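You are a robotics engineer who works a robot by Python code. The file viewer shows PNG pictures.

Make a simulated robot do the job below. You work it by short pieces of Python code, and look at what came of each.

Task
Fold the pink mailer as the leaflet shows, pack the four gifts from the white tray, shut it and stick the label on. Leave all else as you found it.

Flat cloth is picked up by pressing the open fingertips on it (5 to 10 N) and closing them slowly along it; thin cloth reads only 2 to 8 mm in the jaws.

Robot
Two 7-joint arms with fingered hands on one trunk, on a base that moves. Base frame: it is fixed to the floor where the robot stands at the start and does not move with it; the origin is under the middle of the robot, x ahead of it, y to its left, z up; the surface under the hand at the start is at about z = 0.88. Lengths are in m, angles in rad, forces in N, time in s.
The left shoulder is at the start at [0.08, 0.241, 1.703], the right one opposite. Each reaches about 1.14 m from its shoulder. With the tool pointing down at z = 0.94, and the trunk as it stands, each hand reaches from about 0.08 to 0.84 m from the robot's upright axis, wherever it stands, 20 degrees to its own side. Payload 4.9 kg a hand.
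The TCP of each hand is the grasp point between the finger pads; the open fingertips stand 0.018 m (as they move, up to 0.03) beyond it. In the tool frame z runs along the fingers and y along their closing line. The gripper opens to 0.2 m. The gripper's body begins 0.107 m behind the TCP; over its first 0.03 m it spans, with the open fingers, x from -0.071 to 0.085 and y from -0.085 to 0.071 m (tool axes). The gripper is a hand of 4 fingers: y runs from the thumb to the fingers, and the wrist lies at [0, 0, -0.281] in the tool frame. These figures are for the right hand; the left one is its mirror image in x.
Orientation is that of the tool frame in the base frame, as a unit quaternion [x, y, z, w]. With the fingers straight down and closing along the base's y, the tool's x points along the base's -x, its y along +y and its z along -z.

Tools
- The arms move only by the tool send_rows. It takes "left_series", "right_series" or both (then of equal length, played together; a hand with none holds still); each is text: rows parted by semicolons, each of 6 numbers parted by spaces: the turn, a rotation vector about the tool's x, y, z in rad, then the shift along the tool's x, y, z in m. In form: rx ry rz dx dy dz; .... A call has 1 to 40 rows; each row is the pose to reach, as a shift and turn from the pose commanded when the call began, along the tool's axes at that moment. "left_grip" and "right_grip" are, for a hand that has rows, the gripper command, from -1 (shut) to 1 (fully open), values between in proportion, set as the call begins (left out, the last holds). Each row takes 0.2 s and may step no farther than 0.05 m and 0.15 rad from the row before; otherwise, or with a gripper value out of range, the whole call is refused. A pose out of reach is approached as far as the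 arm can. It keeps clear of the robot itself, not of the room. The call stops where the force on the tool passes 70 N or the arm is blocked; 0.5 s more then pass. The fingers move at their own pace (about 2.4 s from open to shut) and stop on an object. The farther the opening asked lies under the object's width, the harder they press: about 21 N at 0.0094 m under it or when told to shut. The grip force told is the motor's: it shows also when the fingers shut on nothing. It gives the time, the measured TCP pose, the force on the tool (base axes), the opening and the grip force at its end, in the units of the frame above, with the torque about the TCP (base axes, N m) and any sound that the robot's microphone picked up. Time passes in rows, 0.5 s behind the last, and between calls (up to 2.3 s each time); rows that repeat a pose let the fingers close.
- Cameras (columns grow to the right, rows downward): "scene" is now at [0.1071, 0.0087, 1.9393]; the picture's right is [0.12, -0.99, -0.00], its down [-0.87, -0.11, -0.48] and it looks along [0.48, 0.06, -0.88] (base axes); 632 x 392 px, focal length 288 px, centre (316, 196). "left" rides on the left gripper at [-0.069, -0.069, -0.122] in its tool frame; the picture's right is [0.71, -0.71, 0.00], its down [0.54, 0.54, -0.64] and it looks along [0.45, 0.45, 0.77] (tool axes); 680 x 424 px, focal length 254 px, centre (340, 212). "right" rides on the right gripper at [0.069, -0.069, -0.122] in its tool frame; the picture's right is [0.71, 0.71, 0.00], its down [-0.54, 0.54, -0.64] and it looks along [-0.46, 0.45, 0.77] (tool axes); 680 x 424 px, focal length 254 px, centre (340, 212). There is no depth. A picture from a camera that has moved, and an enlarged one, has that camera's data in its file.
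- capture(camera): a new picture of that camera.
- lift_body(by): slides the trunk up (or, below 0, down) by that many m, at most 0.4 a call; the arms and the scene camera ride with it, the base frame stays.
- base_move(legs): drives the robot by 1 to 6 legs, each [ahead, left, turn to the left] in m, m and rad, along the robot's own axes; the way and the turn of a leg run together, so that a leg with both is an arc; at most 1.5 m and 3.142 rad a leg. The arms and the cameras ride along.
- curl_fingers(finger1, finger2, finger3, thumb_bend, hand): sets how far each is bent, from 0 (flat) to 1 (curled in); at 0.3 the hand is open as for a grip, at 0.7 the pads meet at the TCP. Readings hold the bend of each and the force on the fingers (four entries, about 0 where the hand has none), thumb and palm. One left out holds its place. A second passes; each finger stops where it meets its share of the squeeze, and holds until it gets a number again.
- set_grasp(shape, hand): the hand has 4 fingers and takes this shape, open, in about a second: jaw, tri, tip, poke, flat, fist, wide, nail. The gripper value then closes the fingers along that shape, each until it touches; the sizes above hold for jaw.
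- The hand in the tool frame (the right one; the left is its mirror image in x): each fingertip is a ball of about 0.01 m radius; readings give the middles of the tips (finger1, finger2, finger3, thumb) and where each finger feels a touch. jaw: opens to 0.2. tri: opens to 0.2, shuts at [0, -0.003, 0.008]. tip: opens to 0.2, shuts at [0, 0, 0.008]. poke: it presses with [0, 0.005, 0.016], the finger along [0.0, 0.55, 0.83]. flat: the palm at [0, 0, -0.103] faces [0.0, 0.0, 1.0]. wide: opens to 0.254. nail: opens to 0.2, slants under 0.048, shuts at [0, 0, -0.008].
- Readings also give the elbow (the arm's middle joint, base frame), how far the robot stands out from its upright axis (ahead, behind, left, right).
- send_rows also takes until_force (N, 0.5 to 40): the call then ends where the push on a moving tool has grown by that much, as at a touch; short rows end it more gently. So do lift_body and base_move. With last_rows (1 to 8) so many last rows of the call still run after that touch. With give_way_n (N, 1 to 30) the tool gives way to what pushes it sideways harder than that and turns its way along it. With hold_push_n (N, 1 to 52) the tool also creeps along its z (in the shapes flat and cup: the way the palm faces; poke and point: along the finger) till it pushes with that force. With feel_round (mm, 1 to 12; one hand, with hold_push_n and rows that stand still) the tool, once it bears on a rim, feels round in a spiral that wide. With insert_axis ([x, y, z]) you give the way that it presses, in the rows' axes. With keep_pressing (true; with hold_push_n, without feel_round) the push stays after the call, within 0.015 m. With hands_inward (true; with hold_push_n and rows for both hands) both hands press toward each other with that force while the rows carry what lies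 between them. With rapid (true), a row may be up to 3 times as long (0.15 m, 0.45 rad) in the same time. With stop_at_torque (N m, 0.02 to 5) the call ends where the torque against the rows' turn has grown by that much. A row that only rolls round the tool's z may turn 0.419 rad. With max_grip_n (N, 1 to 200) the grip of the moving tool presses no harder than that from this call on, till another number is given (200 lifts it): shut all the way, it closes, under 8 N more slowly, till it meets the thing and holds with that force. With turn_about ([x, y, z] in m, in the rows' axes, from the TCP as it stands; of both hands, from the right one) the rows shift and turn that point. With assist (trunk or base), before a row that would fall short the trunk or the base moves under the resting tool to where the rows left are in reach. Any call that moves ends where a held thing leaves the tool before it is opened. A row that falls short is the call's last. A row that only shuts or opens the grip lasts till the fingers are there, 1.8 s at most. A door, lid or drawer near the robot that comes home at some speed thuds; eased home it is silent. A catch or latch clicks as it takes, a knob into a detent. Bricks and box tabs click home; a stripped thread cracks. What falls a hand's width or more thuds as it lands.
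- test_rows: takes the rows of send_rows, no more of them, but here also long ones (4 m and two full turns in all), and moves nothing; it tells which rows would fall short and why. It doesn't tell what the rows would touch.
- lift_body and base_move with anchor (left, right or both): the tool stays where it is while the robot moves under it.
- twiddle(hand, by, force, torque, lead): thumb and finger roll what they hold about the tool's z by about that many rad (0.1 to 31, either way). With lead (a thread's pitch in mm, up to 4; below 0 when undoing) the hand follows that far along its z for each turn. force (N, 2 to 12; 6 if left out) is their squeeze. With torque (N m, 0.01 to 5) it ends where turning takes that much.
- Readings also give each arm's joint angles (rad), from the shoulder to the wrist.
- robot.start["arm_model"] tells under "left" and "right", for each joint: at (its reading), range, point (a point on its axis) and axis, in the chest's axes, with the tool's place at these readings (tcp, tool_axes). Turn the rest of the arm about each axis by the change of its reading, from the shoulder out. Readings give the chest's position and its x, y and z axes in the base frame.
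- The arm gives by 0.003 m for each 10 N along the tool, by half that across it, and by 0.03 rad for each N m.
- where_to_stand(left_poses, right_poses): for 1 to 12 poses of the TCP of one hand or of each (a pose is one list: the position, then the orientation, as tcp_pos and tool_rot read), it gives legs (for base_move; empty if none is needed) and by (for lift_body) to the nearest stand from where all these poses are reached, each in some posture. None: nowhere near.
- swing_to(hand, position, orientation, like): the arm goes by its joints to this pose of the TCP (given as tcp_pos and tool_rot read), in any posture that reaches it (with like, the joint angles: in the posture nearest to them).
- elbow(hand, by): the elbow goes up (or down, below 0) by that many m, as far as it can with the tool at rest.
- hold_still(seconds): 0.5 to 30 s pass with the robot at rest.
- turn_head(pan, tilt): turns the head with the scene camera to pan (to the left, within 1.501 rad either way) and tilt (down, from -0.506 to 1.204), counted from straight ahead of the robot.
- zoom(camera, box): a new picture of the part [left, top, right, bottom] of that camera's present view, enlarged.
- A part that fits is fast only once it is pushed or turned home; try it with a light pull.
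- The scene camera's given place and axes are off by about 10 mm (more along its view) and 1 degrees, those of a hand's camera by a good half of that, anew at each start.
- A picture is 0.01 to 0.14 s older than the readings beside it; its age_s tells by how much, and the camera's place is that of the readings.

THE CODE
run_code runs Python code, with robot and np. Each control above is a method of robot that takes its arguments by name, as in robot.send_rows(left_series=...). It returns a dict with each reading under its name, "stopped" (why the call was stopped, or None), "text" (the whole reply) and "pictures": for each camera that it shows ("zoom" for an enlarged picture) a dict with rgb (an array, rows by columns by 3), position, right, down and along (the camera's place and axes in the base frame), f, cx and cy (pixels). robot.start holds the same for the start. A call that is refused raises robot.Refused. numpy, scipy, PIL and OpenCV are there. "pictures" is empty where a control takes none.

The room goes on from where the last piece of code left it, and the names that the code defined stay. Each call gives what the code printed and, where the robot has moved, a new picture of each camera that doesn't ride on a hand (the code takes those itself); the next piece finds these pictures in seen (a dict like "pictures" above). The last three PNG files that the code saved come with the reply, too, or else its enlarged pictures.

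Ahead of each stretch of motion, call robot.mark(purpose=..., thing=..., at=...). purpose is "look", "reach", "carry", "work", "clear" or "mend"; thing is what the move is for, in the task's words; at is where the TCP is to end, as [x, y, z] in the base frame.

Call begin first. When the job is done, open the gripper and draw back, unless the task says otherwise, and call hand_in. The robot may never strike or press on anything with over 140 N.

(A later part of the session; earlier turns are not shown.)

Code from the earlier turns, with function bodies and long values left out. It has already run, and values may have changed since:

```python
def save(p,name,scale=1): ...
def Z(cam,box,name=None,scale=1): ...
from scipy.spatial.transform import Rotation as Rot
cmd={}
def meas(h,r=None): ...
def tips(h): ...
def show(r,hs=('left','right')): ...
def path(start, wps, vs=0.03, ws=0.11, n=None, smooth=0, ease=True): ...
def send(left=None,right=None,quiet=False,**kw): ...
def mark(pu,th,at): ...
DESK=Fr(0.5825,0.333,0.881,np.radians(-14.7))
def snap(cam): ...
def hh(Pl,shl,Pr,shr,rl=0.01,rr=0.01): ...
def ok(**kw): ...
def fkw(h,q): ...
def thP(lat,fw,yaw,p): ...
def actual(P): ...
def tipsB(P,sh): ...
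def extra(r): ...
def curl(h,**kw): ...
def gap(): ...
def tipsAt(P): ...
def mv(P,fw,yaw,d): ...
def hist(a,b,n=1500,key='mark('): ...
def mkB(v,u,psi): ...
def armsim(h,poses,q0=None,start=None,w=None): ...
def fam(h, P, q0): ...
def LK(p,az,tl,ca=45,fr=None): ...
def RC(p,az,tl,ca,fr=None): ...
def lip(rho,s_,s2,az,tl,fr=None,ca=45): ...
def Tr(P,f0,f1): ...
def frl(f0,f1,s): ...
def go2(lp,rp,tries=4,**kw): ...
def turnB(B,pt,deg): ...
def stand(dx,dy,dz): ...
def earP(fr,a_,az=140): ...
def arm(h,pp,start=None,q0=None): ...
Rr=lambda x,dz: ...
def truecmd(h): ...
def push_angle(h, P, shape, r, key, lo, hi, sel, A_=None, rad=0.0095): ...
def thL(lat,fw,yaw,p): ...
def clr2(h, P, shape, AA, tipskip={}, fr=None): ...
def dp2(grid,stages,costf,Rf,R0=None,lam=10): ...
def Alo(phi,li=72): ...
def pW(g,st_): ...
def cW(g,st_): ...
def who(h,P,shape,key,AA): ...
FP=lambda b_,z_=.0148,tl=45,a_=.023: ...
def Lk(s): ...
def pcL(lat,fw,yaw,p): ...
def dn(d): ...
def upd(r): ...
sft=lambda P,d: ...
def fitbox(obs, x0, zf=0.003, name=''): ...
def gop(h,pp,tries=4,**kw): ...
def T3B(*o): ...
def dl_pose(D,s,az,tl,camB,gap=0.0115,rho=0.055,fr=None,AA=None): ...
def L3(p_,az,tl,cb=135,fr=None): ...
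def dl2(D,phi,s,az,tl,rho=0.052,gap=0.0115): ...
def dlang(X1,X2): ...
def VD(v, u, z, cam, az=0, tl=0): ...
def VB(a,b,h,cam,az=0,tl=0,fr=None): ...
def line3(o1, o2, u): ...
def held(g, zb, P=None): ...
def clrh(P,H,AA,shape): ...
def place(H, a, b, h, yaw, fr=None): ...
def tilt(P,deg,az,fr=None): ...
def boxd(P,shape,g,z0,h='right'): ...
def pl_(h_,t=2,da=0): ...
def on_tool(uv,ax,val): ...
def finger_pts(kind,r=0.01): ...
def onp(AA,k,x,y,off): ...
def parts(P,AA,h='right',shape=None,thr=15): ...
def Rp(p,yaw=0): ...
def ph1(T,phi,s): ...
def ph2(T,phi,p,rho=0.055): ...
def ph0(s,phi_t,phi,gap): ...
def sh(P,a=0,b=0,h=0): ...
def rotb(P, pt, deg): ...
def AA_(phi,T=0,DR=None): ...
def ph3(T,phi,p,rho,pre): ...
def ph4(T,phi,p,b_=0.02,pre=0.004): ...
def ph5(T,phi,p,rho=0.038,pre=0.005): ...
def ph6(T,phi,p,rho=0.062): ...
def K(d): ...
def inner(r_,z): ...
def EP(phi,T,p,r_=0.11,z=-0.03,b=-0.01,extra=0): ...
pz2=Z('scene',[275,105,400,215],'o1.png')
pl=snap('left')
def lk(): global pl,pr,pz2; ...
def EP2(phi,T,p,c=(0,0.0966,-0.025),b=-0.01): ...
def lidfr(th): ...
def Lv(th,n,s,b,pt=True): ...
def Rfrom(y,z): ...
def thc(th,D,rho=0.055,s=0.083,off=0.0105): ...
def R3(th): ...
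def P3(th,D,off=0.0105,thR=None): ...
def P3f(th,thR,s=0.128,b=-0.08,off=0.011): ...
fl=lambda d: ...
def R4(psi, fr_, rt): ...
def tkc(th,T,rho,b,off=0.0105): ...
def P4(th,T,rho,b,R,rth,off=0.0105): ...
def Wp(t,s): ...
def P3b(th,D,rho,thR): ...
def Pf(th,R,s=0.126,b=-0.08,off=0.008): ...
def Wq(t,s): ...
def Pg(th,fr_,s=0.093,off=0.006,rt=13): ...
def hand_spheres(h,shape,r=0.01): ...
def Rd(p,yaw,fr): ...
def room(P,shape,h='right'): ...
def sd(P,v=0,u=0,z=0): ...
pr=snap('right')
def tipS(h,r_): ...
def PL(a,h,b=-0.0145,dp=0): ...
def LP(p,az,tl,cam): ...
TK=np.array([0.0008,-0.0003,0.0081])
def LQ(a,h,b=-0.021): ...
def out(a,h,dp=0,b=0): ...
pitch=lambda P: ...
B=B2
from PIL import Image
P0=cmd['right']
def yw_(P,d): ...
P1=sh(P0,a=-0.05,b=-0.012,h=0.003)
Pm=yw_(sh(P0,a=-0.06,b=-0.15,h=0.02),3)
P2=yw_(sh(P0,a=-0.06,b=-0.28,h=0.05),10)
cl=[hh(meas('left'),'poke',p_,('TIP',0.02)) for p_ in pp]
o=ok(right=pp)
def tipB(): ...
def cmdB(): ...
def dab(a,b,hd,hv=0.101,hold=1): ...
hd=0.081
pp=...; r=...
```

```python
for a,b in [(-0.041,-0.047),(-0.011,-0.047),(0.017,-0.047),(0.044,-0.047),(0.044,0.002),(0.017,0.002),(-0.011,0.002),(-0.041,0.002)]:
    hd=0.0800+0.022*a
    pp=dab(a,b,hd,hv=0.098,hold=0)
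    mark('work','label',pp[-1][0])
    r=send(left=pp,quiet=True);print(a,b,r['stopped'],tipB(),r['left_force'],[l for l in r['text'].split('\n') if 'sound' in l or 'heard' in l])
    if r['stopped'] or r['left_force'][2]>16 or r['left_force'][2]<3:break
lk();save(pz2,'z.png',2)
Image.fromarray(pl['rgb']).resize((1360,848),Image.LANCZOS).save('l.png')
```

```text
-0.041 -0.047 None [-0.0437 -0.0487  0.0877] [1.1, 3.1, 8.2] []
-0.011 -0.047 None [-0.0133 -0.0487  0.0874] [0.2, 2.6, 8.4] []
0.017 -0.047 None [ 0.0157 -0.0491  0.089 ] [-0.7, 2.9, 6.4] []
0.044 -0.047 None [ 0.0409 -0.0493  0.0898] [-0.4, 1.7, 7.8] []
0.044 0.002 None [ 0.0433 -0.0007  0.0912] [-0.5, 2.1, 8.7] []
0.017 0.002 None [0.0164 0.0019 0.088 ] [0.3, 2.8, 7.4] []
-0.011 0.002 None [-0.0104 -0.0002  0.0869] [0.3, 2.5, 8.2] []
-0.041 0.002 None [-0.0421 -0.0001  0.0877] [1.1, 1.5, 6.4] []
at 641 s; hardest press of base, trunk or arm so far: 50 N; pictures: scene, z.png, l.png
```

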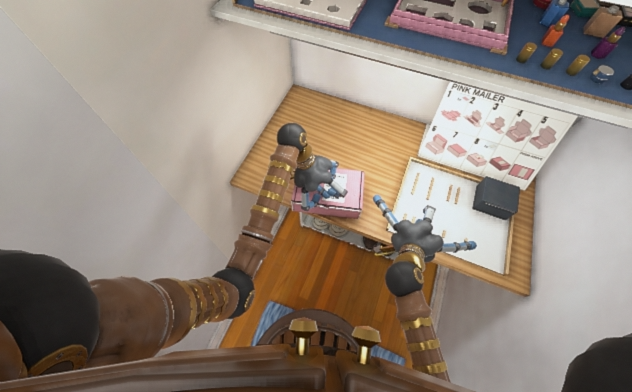

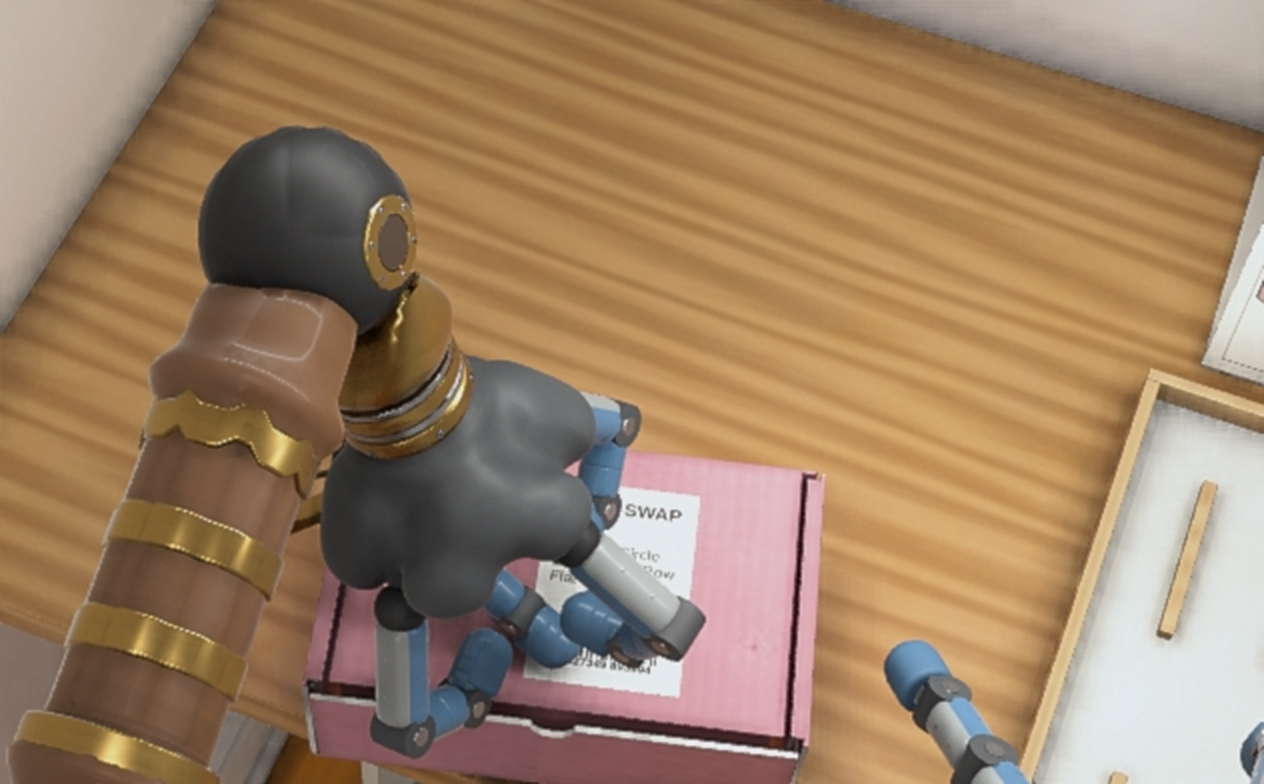

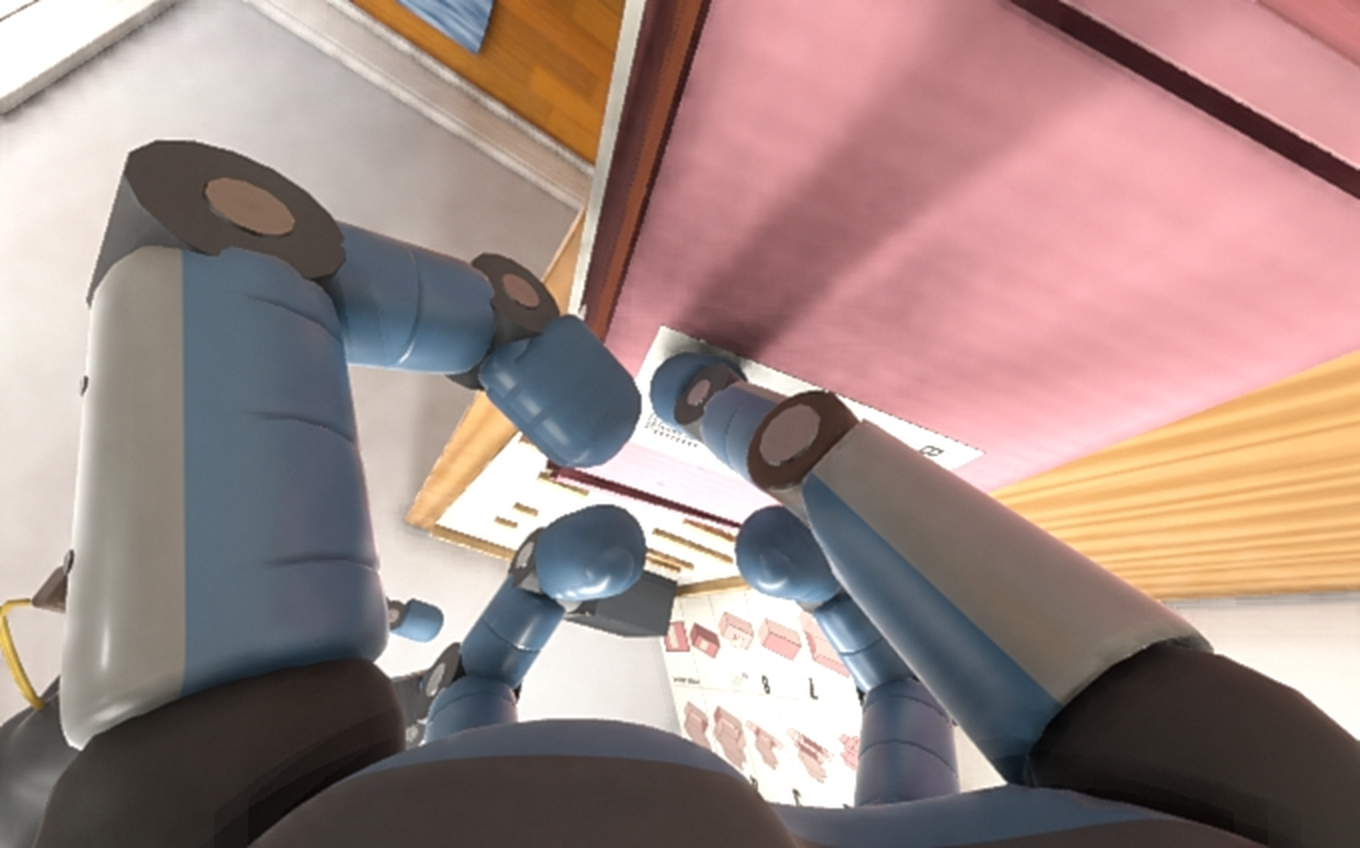

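```python
print('cam',B.l(np.array(pl['position'])).round(4))
pg=Z('left',[270,0,400,190],'g.png',2)
pz3=Z('scene',[290,160,370,225],'z.png',2)
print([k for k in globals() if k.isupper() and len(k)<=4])
```

```text
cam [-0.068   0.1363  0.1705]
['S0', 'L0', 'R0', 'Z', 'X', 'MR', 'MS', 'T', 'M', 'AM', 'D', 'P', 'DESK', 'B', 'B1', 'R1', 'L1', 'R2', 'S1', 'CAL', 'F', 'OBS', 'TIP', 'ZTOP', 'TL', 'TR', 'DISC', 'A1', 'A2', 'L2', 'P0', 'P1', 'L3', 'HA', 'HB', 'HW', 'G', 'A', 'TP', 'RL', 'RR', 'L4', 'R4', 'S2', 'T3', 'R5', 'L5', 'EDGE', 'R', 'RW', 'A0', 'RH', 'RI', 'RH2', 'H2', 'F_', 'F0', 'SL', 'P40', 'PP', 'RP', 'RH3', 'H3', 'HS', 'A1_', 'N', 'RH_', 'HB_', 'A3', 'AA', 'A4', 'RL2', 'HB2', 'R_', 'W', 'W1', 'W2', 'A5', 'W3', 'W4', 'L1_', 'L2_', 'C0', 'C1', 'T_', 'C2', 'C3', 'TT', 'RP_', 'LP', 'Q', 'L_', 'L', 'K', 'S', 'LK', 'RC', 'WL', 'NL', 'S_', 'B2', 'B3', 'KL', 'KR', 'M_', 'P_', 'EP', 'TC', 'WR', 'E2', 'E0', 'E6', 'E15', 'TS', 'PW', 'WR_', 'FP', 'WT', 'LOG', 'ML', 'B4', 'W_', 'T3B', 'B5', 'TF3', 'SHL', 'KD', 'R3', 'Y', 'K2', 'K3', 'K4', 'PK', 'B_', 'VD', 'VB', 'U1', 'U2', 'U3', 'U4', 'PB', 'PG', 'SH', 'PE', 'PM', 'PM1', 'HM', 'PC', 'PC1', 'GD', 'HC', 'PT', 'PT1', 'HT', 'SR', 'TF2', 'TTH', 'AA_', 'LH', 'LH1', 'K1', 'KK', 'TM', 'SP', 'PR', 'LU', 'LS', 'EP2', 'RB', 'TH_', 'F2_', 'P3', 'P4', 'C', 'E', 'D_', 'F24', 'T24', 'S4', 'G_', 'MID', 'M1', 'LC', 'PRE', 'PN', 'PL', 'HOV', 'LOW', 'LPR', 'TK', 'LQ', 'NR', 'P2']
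at 641 s; hardest press of base, trunk or arm so far: 50 N; pictures: g.png, z.png
```

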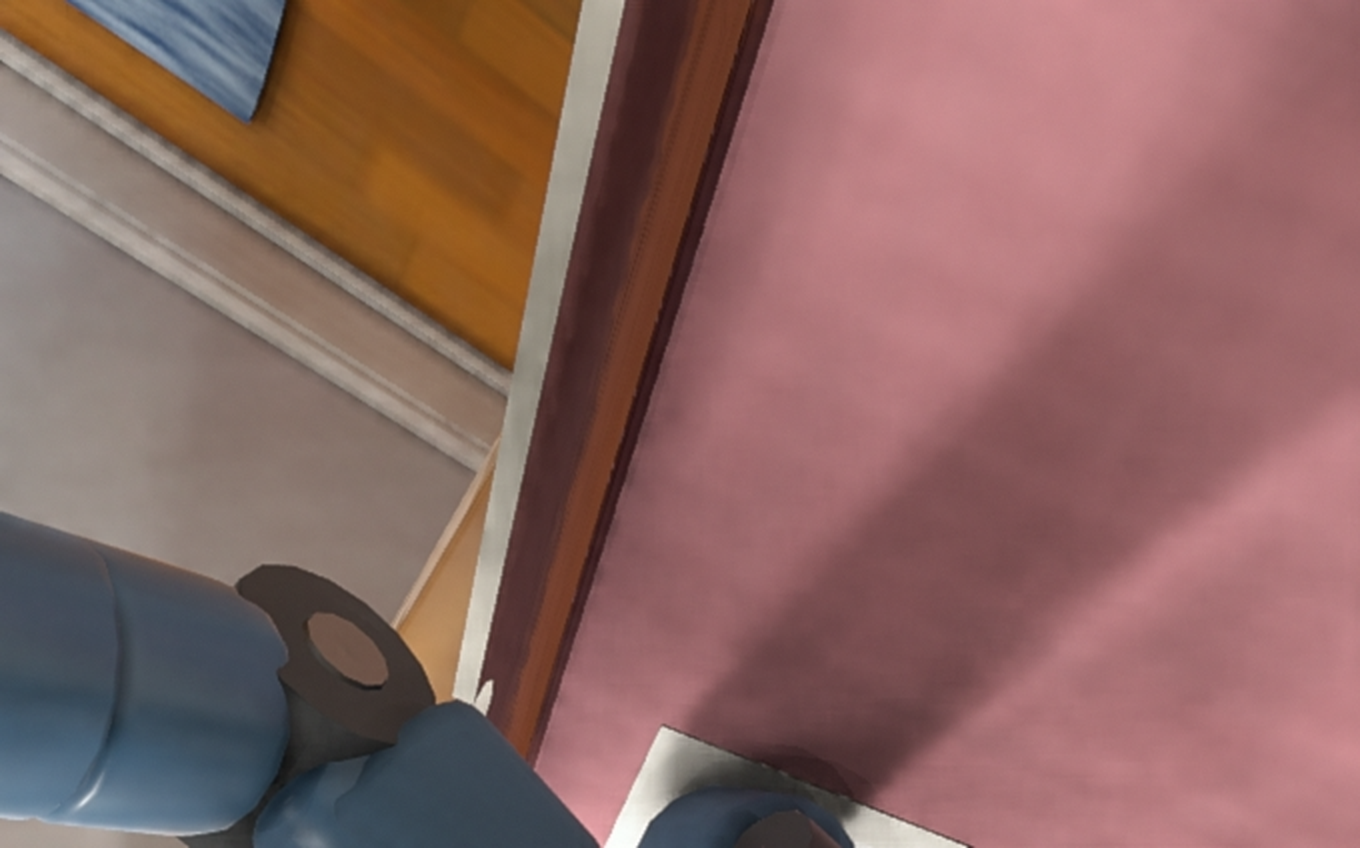

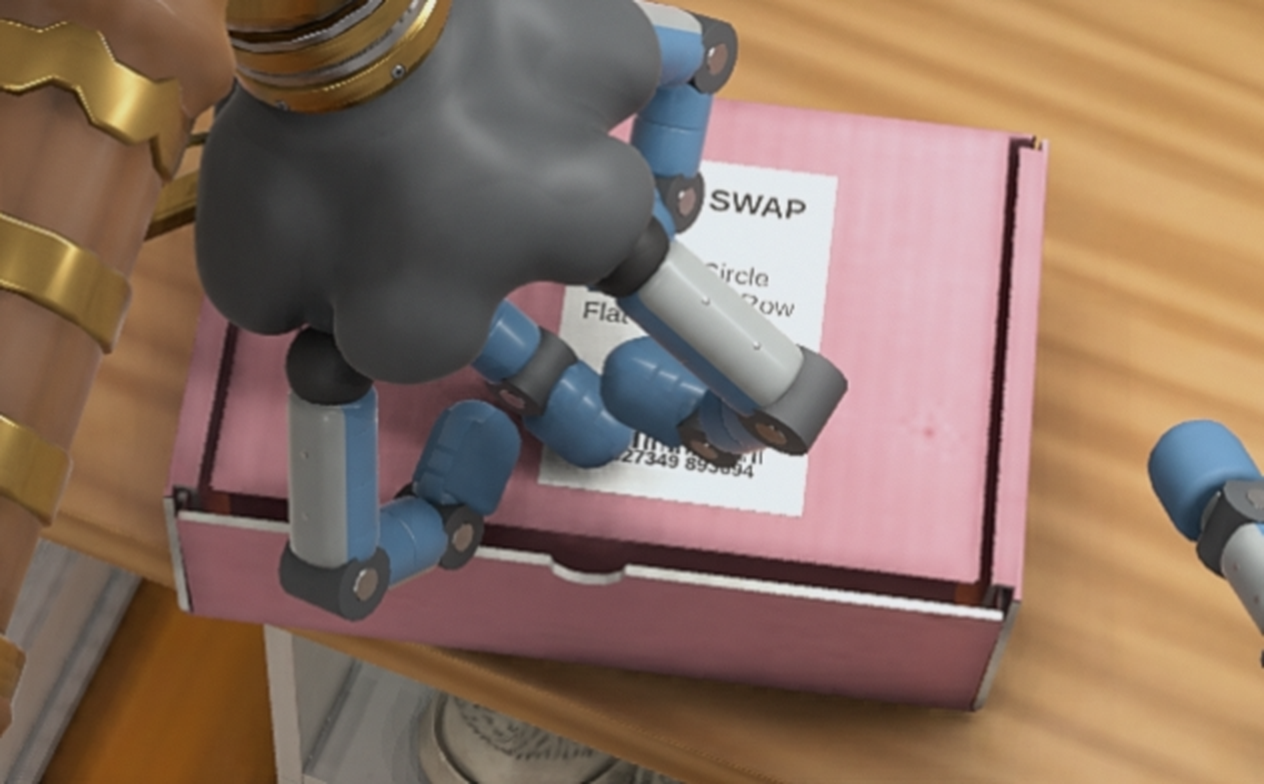

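```python
P=LQ(-0.10,0.06,0.025)
S=hand_spheres('left','poke');X=B.l(P[0]+S[:,:3]@P[1].T)
o=np.argsort(X[:,2]-S[:,3])[:24]
for i in o:print(X[i].round(3),S[i,3].round(3))
print('finger dir',(B.R.T@(P[1]@np.array([0,0.55,0.83]))).round(2))
print('tool z',(B.R.T@P[1][:,2]).round(2))
for a,b in[(-0.077,0.118),(-0.077,-0.118),(0.079,0.118),(0.079,-0.118)]:print(DESK.l(B.w(a,b,0)).round(3))
```

```text
[-0.101  0.025  0.06 ] 0.012
[-0.099  0.031  0.065] 0.012
[-0.097  0.037  0.07 ] 0.012
[-0.095  0.043  0.074] 0.012
[-0.093  0.049  0.079] 0.012
[-0.093  0.049  0.079] 0.012
[-0.09   0.056  0.086] 0.012
[-0.087  0.063  0.092] 0.012
[-0.156  0.067  0.092] 0.012
[-0.156  0.067  0.092] 0.012
[-0.149  0.064  0.094] 0.012
[-0.142  0.061  0.095] 0.012
[-0.162  0.072  0.097] 0.012
[-0.135  0.059  0.097] 0.012
[-0.085  0.071  0.098] 0.012
[-0.128  0.056  0.099] 0.012
[-0.168  0.077  0.102] 0.012
[-0.082  0.078  0.104] 0.014
[-0.082  0.078  0.104] 0.012
[-0.041  0.015  0.106] 0.012
[-0.041  0.015  0.106] 0.012
[-0.048  0.019  0.106] 0.012
[-0.055  0.022  0.106] 0.012
[-0.062  0.025  0.106] 0.012
finger dir [-0.28 -0.77 -0.57]
tool z [-0.06 -0.38 -0.93]
[-0.017 -0.277  0.001]
[ 0.041 -0.505  0.001]
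[ 0.134 -0.238  0.001]
[ 0.192 -0.467  0.001]
at 641 s; hardest press of base, trunk or arm so far: 50 N; pictures: none, as the robot has not moved
```

```python
def LY(a,h,b,yaw):
    R=Rot.from_euler('z',yaw,degrees=True).as_matrix()@LQ(0,0.1)[1]
    return B.w(a,b,h)-R@TK,R
c=cmdB()
pp=[LY(c[0],0.092,c[1],0),LY(-0.048,0.102,0.003,2),LY(-0.068,0.106,0.008,7),LY(-0.092,0.105,0.014,13),LY(-0.109,0.096,0.019,18),LY(-0.114,0.080,0.022,21),LY(-0.113,0.066,0.023,22),LY(-0.107,0.060,0.023,22)]
pu=[LY(-0.107+0.005*i,0.060,0.023,22) for i in range(1,11)]
def boxclr(P):
    X=B.l(P[0]+S[:,:3]@P[1].T);d=np.maximum(np.abs(X-np.array([0,0,0.038]))-np.array([0.083,0.12,0.039]),0)
    return round(1000*(np.linalg.norm(d,axis=1)-S[:,3]).min())
print([boxclr(p) for p in pp+pu[:3]]);o=ok(left=pp+pu);print(o);arm('left',pp+pu)
print([hh(p,'poke',meas('right'),('TIP',0.02)) for p in pp+pu[-1:]])
if o.startswith('every') and min(boxclr(p) for p in pp[1:])>=8:
    mark('reach','pink mailer',pp[-1][0])
    r=send(left=pp);print(tipB())
    pz3=Z('scene',[290,160,370,225],'z.png',2);pl=snap('left');save(pl,'l.png',2)
```

```text
[3, 13, 17, 18, 21, 20, 19, 13, 8, 3, -2]
every row is in reach
left err 0.0000 j6 -1.81 -1.62 j7 -1.64 -1.36 j5 0.35 0.38 j4min 1.75 elb x> 0.09 |y|> 0.21 u [0.29 0.3 ] wrist x> 0.48 wrist u [0.27 0.28]
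[118, 119, 120, 120, 122, 125, 129, 130, 131]
t 642.8 stopped: None
  | left joints allow a turn about the tool's z of: [1.571, -4.363]
  | hardest press of base, trunk or arm so far: 50 N
  | stops so far: 3
  left tcp [0.4639, -0.0215, 0.9502] F [0.5, -0.4, 0.7] M [0.02, -0.05, 0.0] w 0.0 ff [0.1, 0.1, 0.0, 0.1, 0.1, 0.0] q [-0.389, -0.077, 0.152, 1.885, 0.351, -1.62, -1.356] elb [0.0371, 0.1771, 1.1566] dcmd [0.7 0.6 0.2]
[-0.1074  0.0228  0.0596]
at 643 s; hardest press of base, trunk or arm so far: 50 N; pictures: scene, z.png, l.png
```

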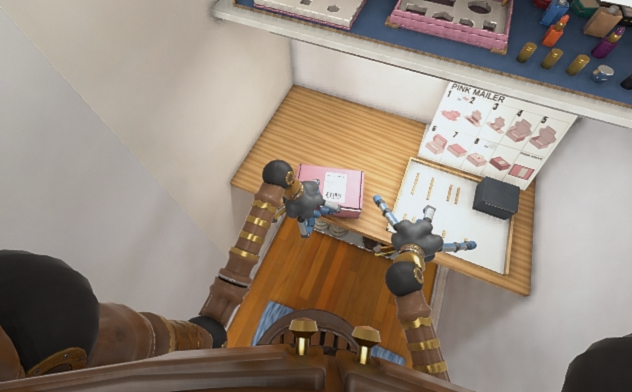

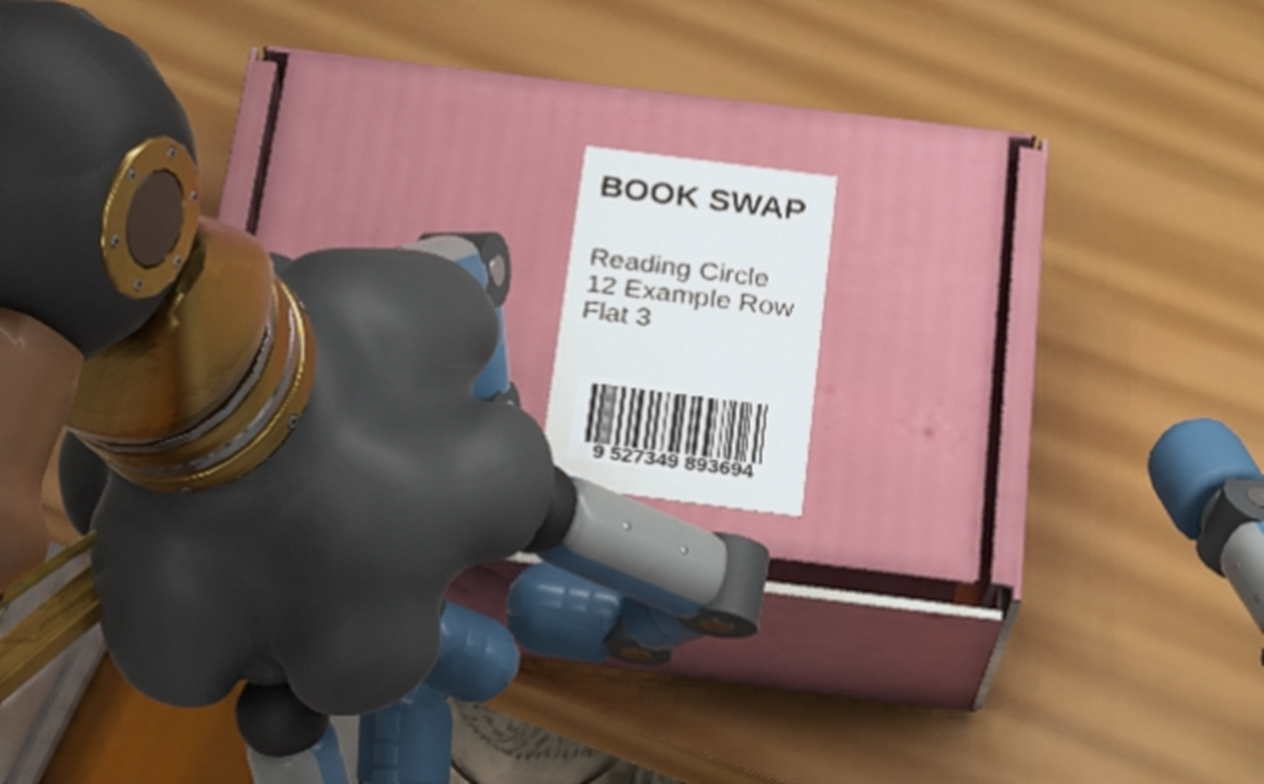

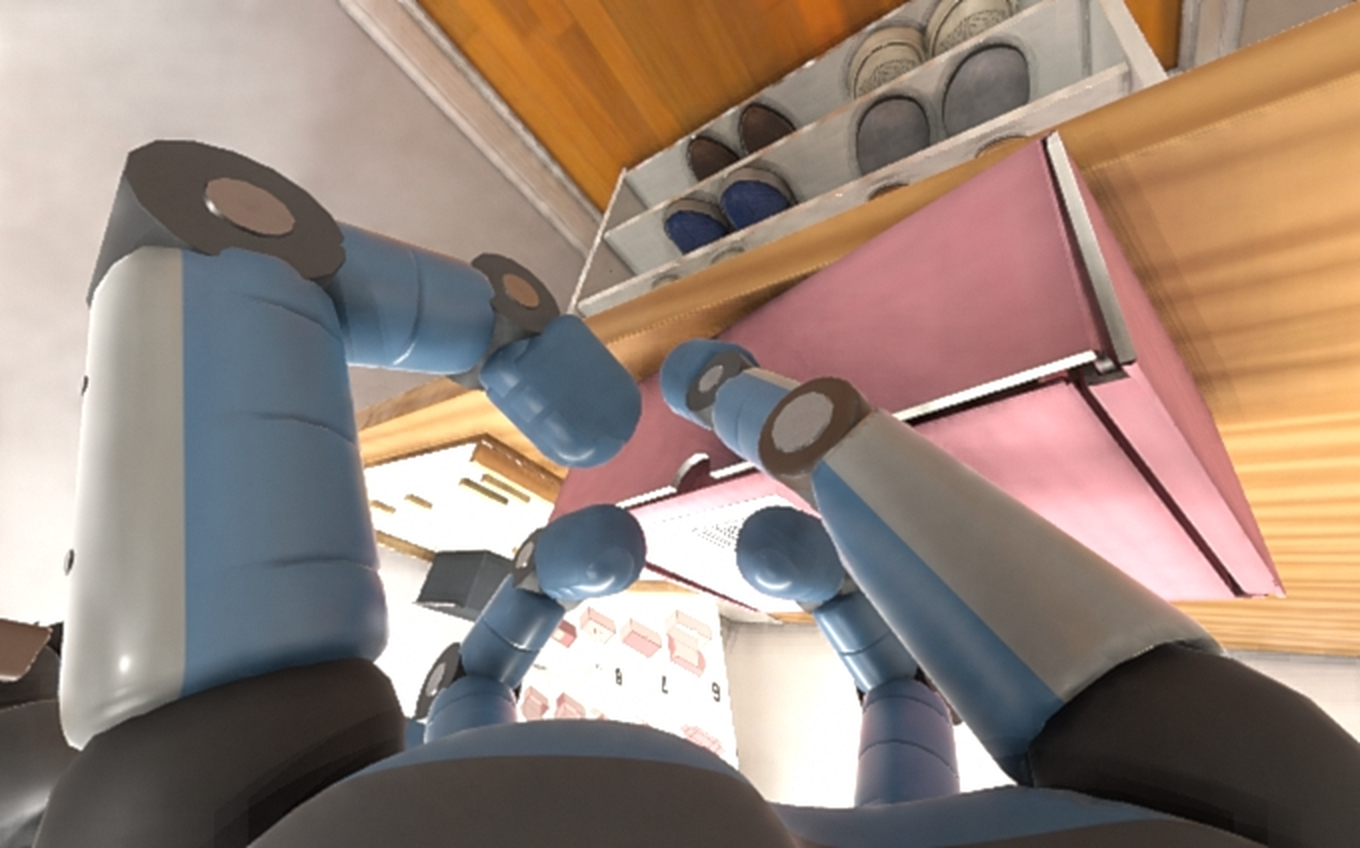

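```python
pu=[LY(-0.107+0.005*i,0.060,0.023,22) for i in range(1,12)]
mark('work','pink mailer',pu[-1][0])
r=send(left=pu,until_force=10);print(tipB())
pz3=Z('scene',[290,150,380,225],'z.png',2);pl=snap('left');save(pl,'l.png',2)
```

```text
t 645.5 stopped: None
  | left joints allow a turn about the tool's z of: [1.571, -4.363]
  | hardest press of base, trunk or arm so far: 50 N
  | stops so far: 3
  left tcp [0.5177, -0.0217, 0.9495] F [-0.5, -0.5, 1.0] M [0.02, 0.02, -0.03] w 0.0 ff [0.0, 0.1, 0.0, 0.0, 0.4, 0.0] q [-0.365, 0.042, 0.169, 1.756, 0.34, -1.625, -1.403] elb [0.0872, 0.16, 1.1607] dcmd [-0.5  0.9 -0.5]
[-0.0542  0.0232  0.0606]
at 645 s; hardest press of base, trunk or arm so far: 50 N; pictures: scene, z.png, l.png
```

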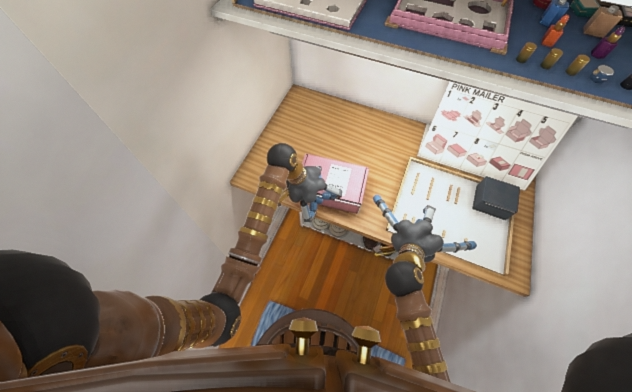

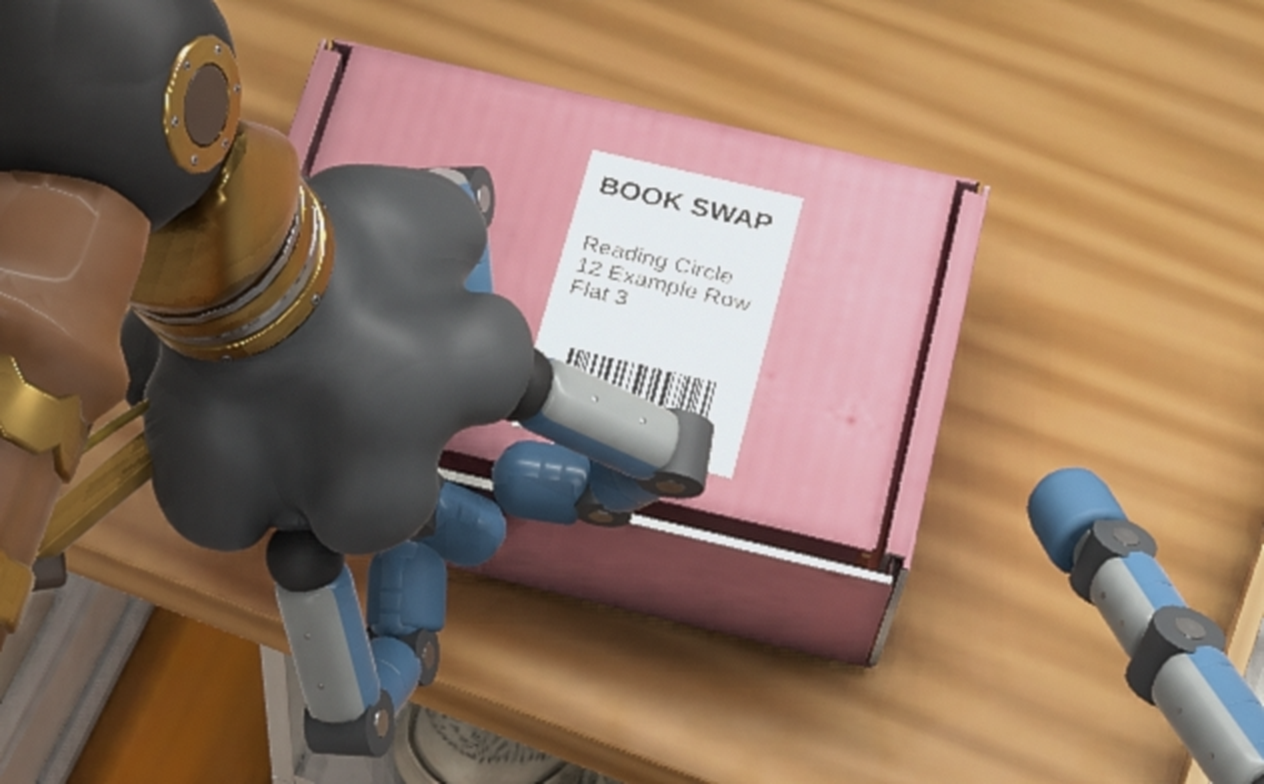

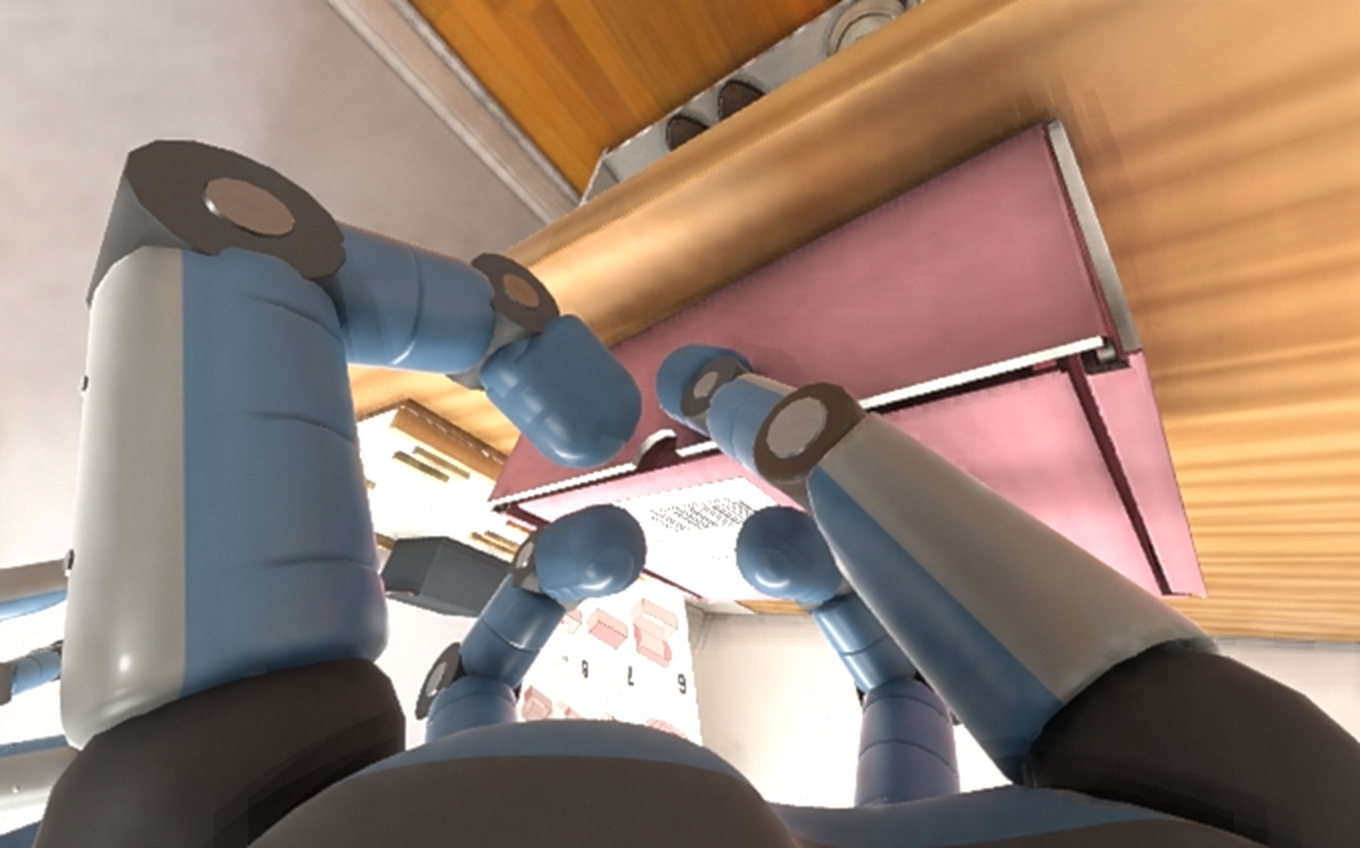

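```python
P0=cmd['left']
def LZ(a,h,b,yaw,lean):
    P=LY(a,h,b,yaw);return rotb(P,(a,b,h),-lean)
pp=path(P0,[LZ(-0.085,0.066,0.025,22,1),LZ(-0.15,0.18,0.075,22,12)],vs=0.025,smooth=2)
o=ok(left=pp);print(len(pp),o);arm('left',pp)
cmd['right']=truecmd('right');Pr=cmd['right']
So=hand_spheres('right','jaw',0.11);D=DESK.l(Pr[0]+So[:,:3]@Pr[1].T);print('right low',(D[:,2]-So[:,3]).min().round(3))
Sl=hand_spheres('left','jaw',0.11);Pe=pp[-1];D=DESK.l(Pe[0]+Sl[:,:3]@Pe[1].T);print('left low',(D[:,2]-Sl[:,3]).min().round(3),'u min',(-D[:,1]-Sl[:,3]).min().round(3))
print('hh',hh(Pe,'jaw',Pr,('TIP',0.11),0.11))
if o.startswith('every'):
    mark('clear','pink mailer',Pe[0])
    r=send(left=pp,right=[Pr]*len(pp),right_grip=1)
    r=upd(robot.set_grasp(shape='jaw',hand='left'));show(r)
    print(r['left_grip_width'],r['right_grip_width'])
    pz3=Z('scene',[290,140,385,220],'z.png',2)
```

```text
9 every row is in reach
left err 0.0000 j6 -1.69 -1.63 j7 -1.39 -1.38 j5 0.35 0.37 j4min 1.86 elb x> 0.01 |y|> 0.24 u [0.28 0.29] wrist x> 0.39 wrist u [0.25 0.27]
right low 0.06
left low 0.132 u min 0.208
hh 138
t 647.8 stopped: None
  | left joints allow a turn about the tool's z of: [1.745, -4.538]
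  | right joints allow a turn about the tool's z of: [1.222, -4.887]
  | hardest press of base, trunk or arm so far: 50 N
  | stops so far: 3
  left tcp [0.4184, 0.0289, 1.07] F [0.3, -0.5, 0.2] M [0.01, 0.01, -0.03] w 0.0 ff [0.0, 0.0, 0.0, 0.0, 0.1, 0.1] q [-0.417, -0.255, 0.236, 2.316, 0.37, -1.686, -1.367] elb [-0.0381, 0.2122, 1.1626] dcmd [-0.7 -1.3  0.5]
  right tcp [0.444, -0.343, 1.0524] F [-0.7, -0.9, 0.6] M [0.01, 0.0, -0.01] w 0.1994 ff [0.0, 0.0, 0.0, 0.0, 0.1, 0.0] q [-0.265, -0.593, -0.031, 2.215, -0.855, -0.878, 0.991] elb [-0.1792, -0.3644, 1.2109] dcmd [-0.9 -0.3 -1. ]
t 648.7 stopped: None
  | hardest press of base, trunk or arm so far: 50 N
  | stops so far: 3
  left tcp [0.4187, 0.0287, 1.0696] F [-0.3, 0.1, 0.0] M [-0.01, 0.0, -0.01] w 0.1914 ff [0.0, 0.0, 0.1, 0.0, 0.1, 0.1] q [-0.417, -0.253, 0.236, 2.314, 0.37, -1.686, -1.367] elb [-0.0381, 0.2122, 1.1626] dcmd [-0.4 -1.5  0.1]
  right tcp [0.4442, -0.343, 1.0524] F [0.7, -0.8, 1.2] M [-0.03, 0.01, 0.0] w 0.1994 ff [0.1, 0.0, 0.1, 0.0, 0.0, 0.1] q [-0.265, -0.593, -0.031, 2.215, -0.855, -0.878, 0.991] elb [-0.1792, -0.3644, 1.2109] dcmd [-0.7 -0.3 -1. ]
0.1914 0.1994
at 649 s; hardest press of base, trunk or arm so far: 50 N; pictures: scene, z.png
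```

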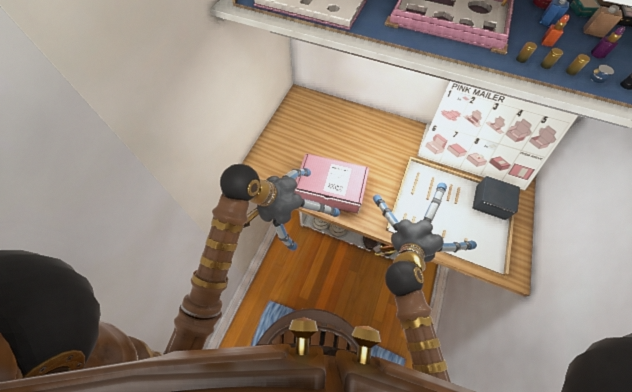

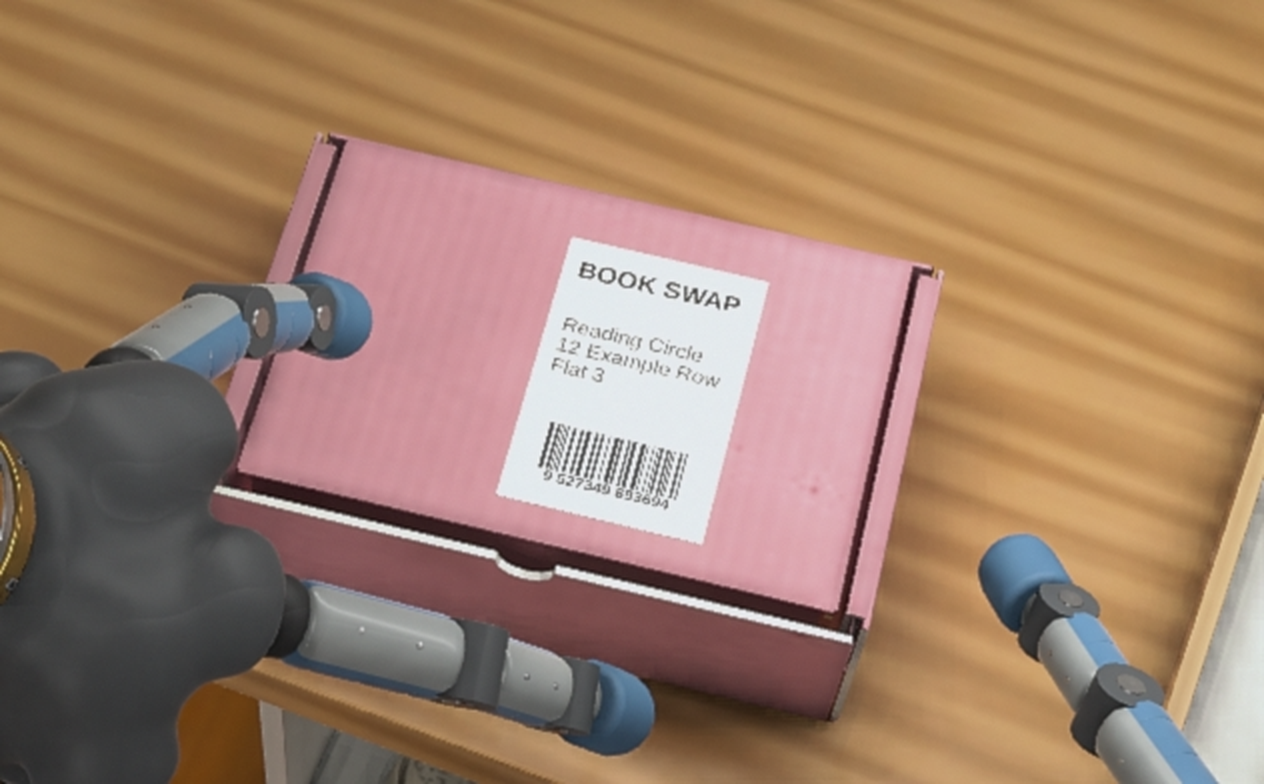

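```python
Z('scene',[400,70,590,290],'a.png',2)
Z('scene',[430,130,560,200],'b.png',2)
s0=robot.start['pictures']['scene'];s1=snap('scene')
Image.fromarray(np.vstack([s0['rgb'],s1['rgb']])).resize((1011,1254),Image.LANCZOS).save('c.png')
for h in ('left','right'):print(h,DESK.l(tips(h)).round(3).tolist())
```

```text
left [[-0.177, -0.359, 0.146], [-0.068, -0.438, 0.216], [0.022, -0.318, 0.215], [-0.087, -0.241, 0.145]]
right [[0.048, -0.543, 0.175], [0.098, -0.697, 0.264], [0.004, -0.832, 0.18], [-0.007, -0.683, 0.071]]
at 649 s; hardest press of base, trunk or arm so far: 50 N; pictures: a.png, b.png, c.png
```

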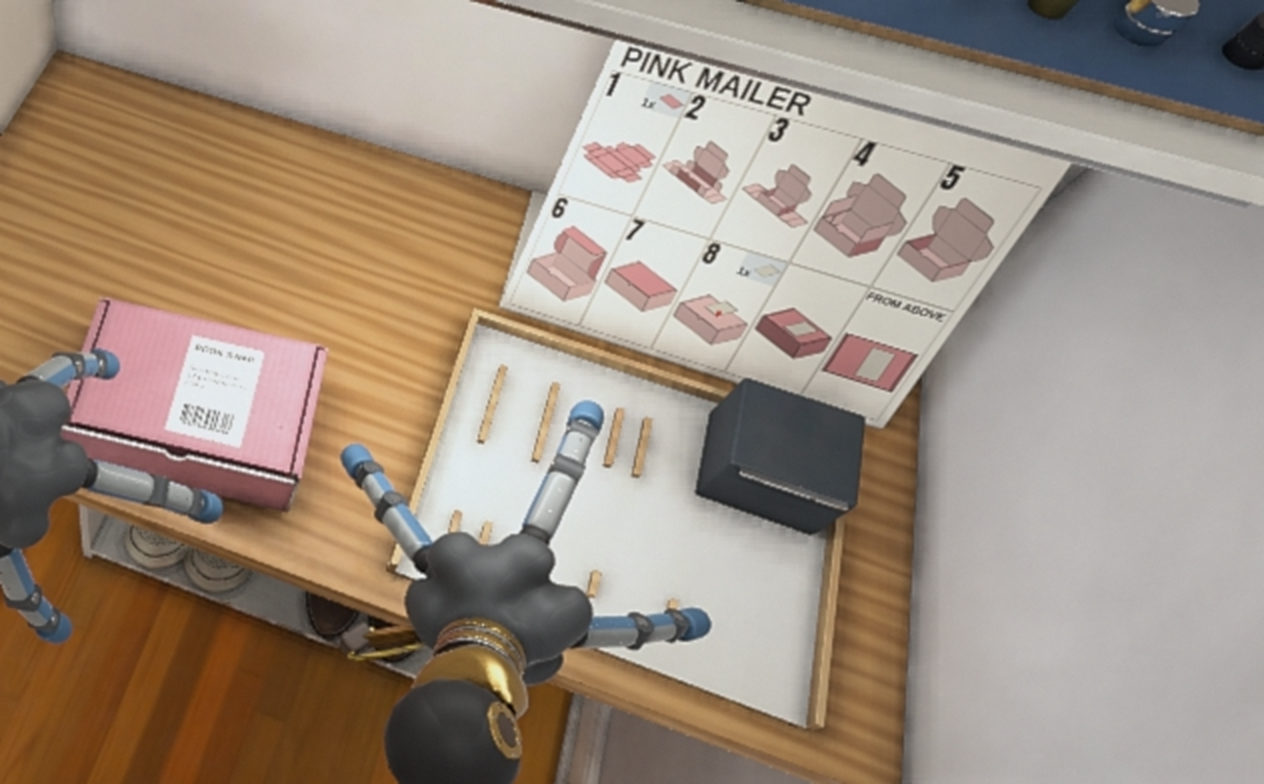

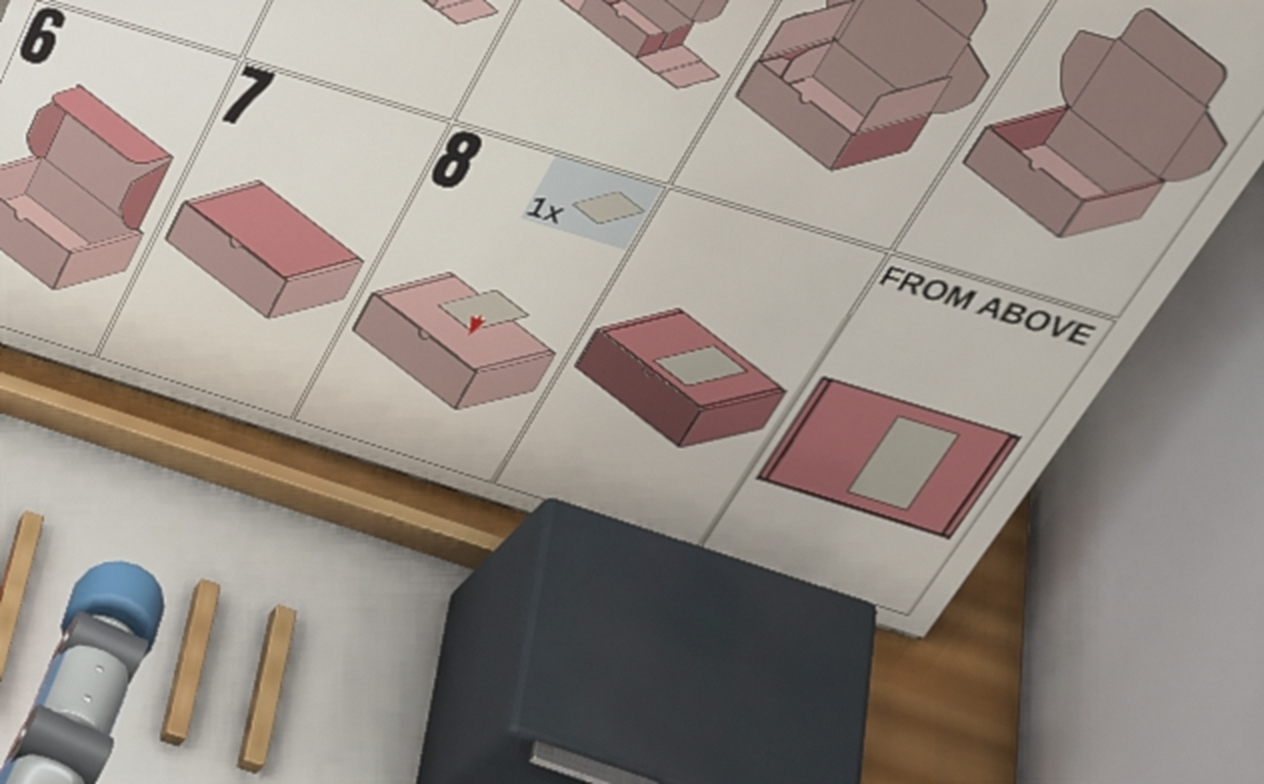

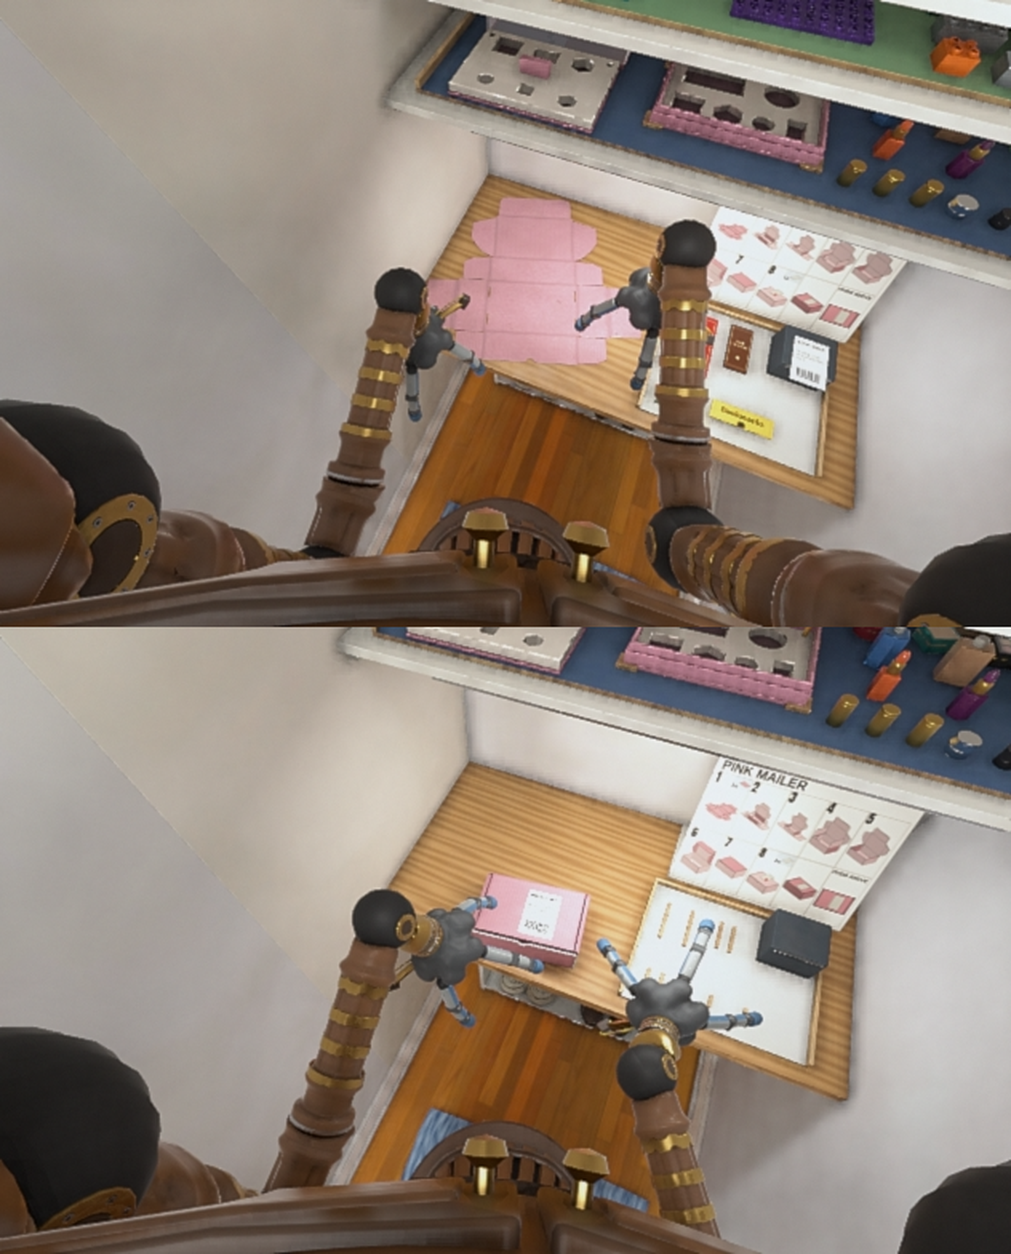

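Request:
hand_in()

```text
Handed in.
```

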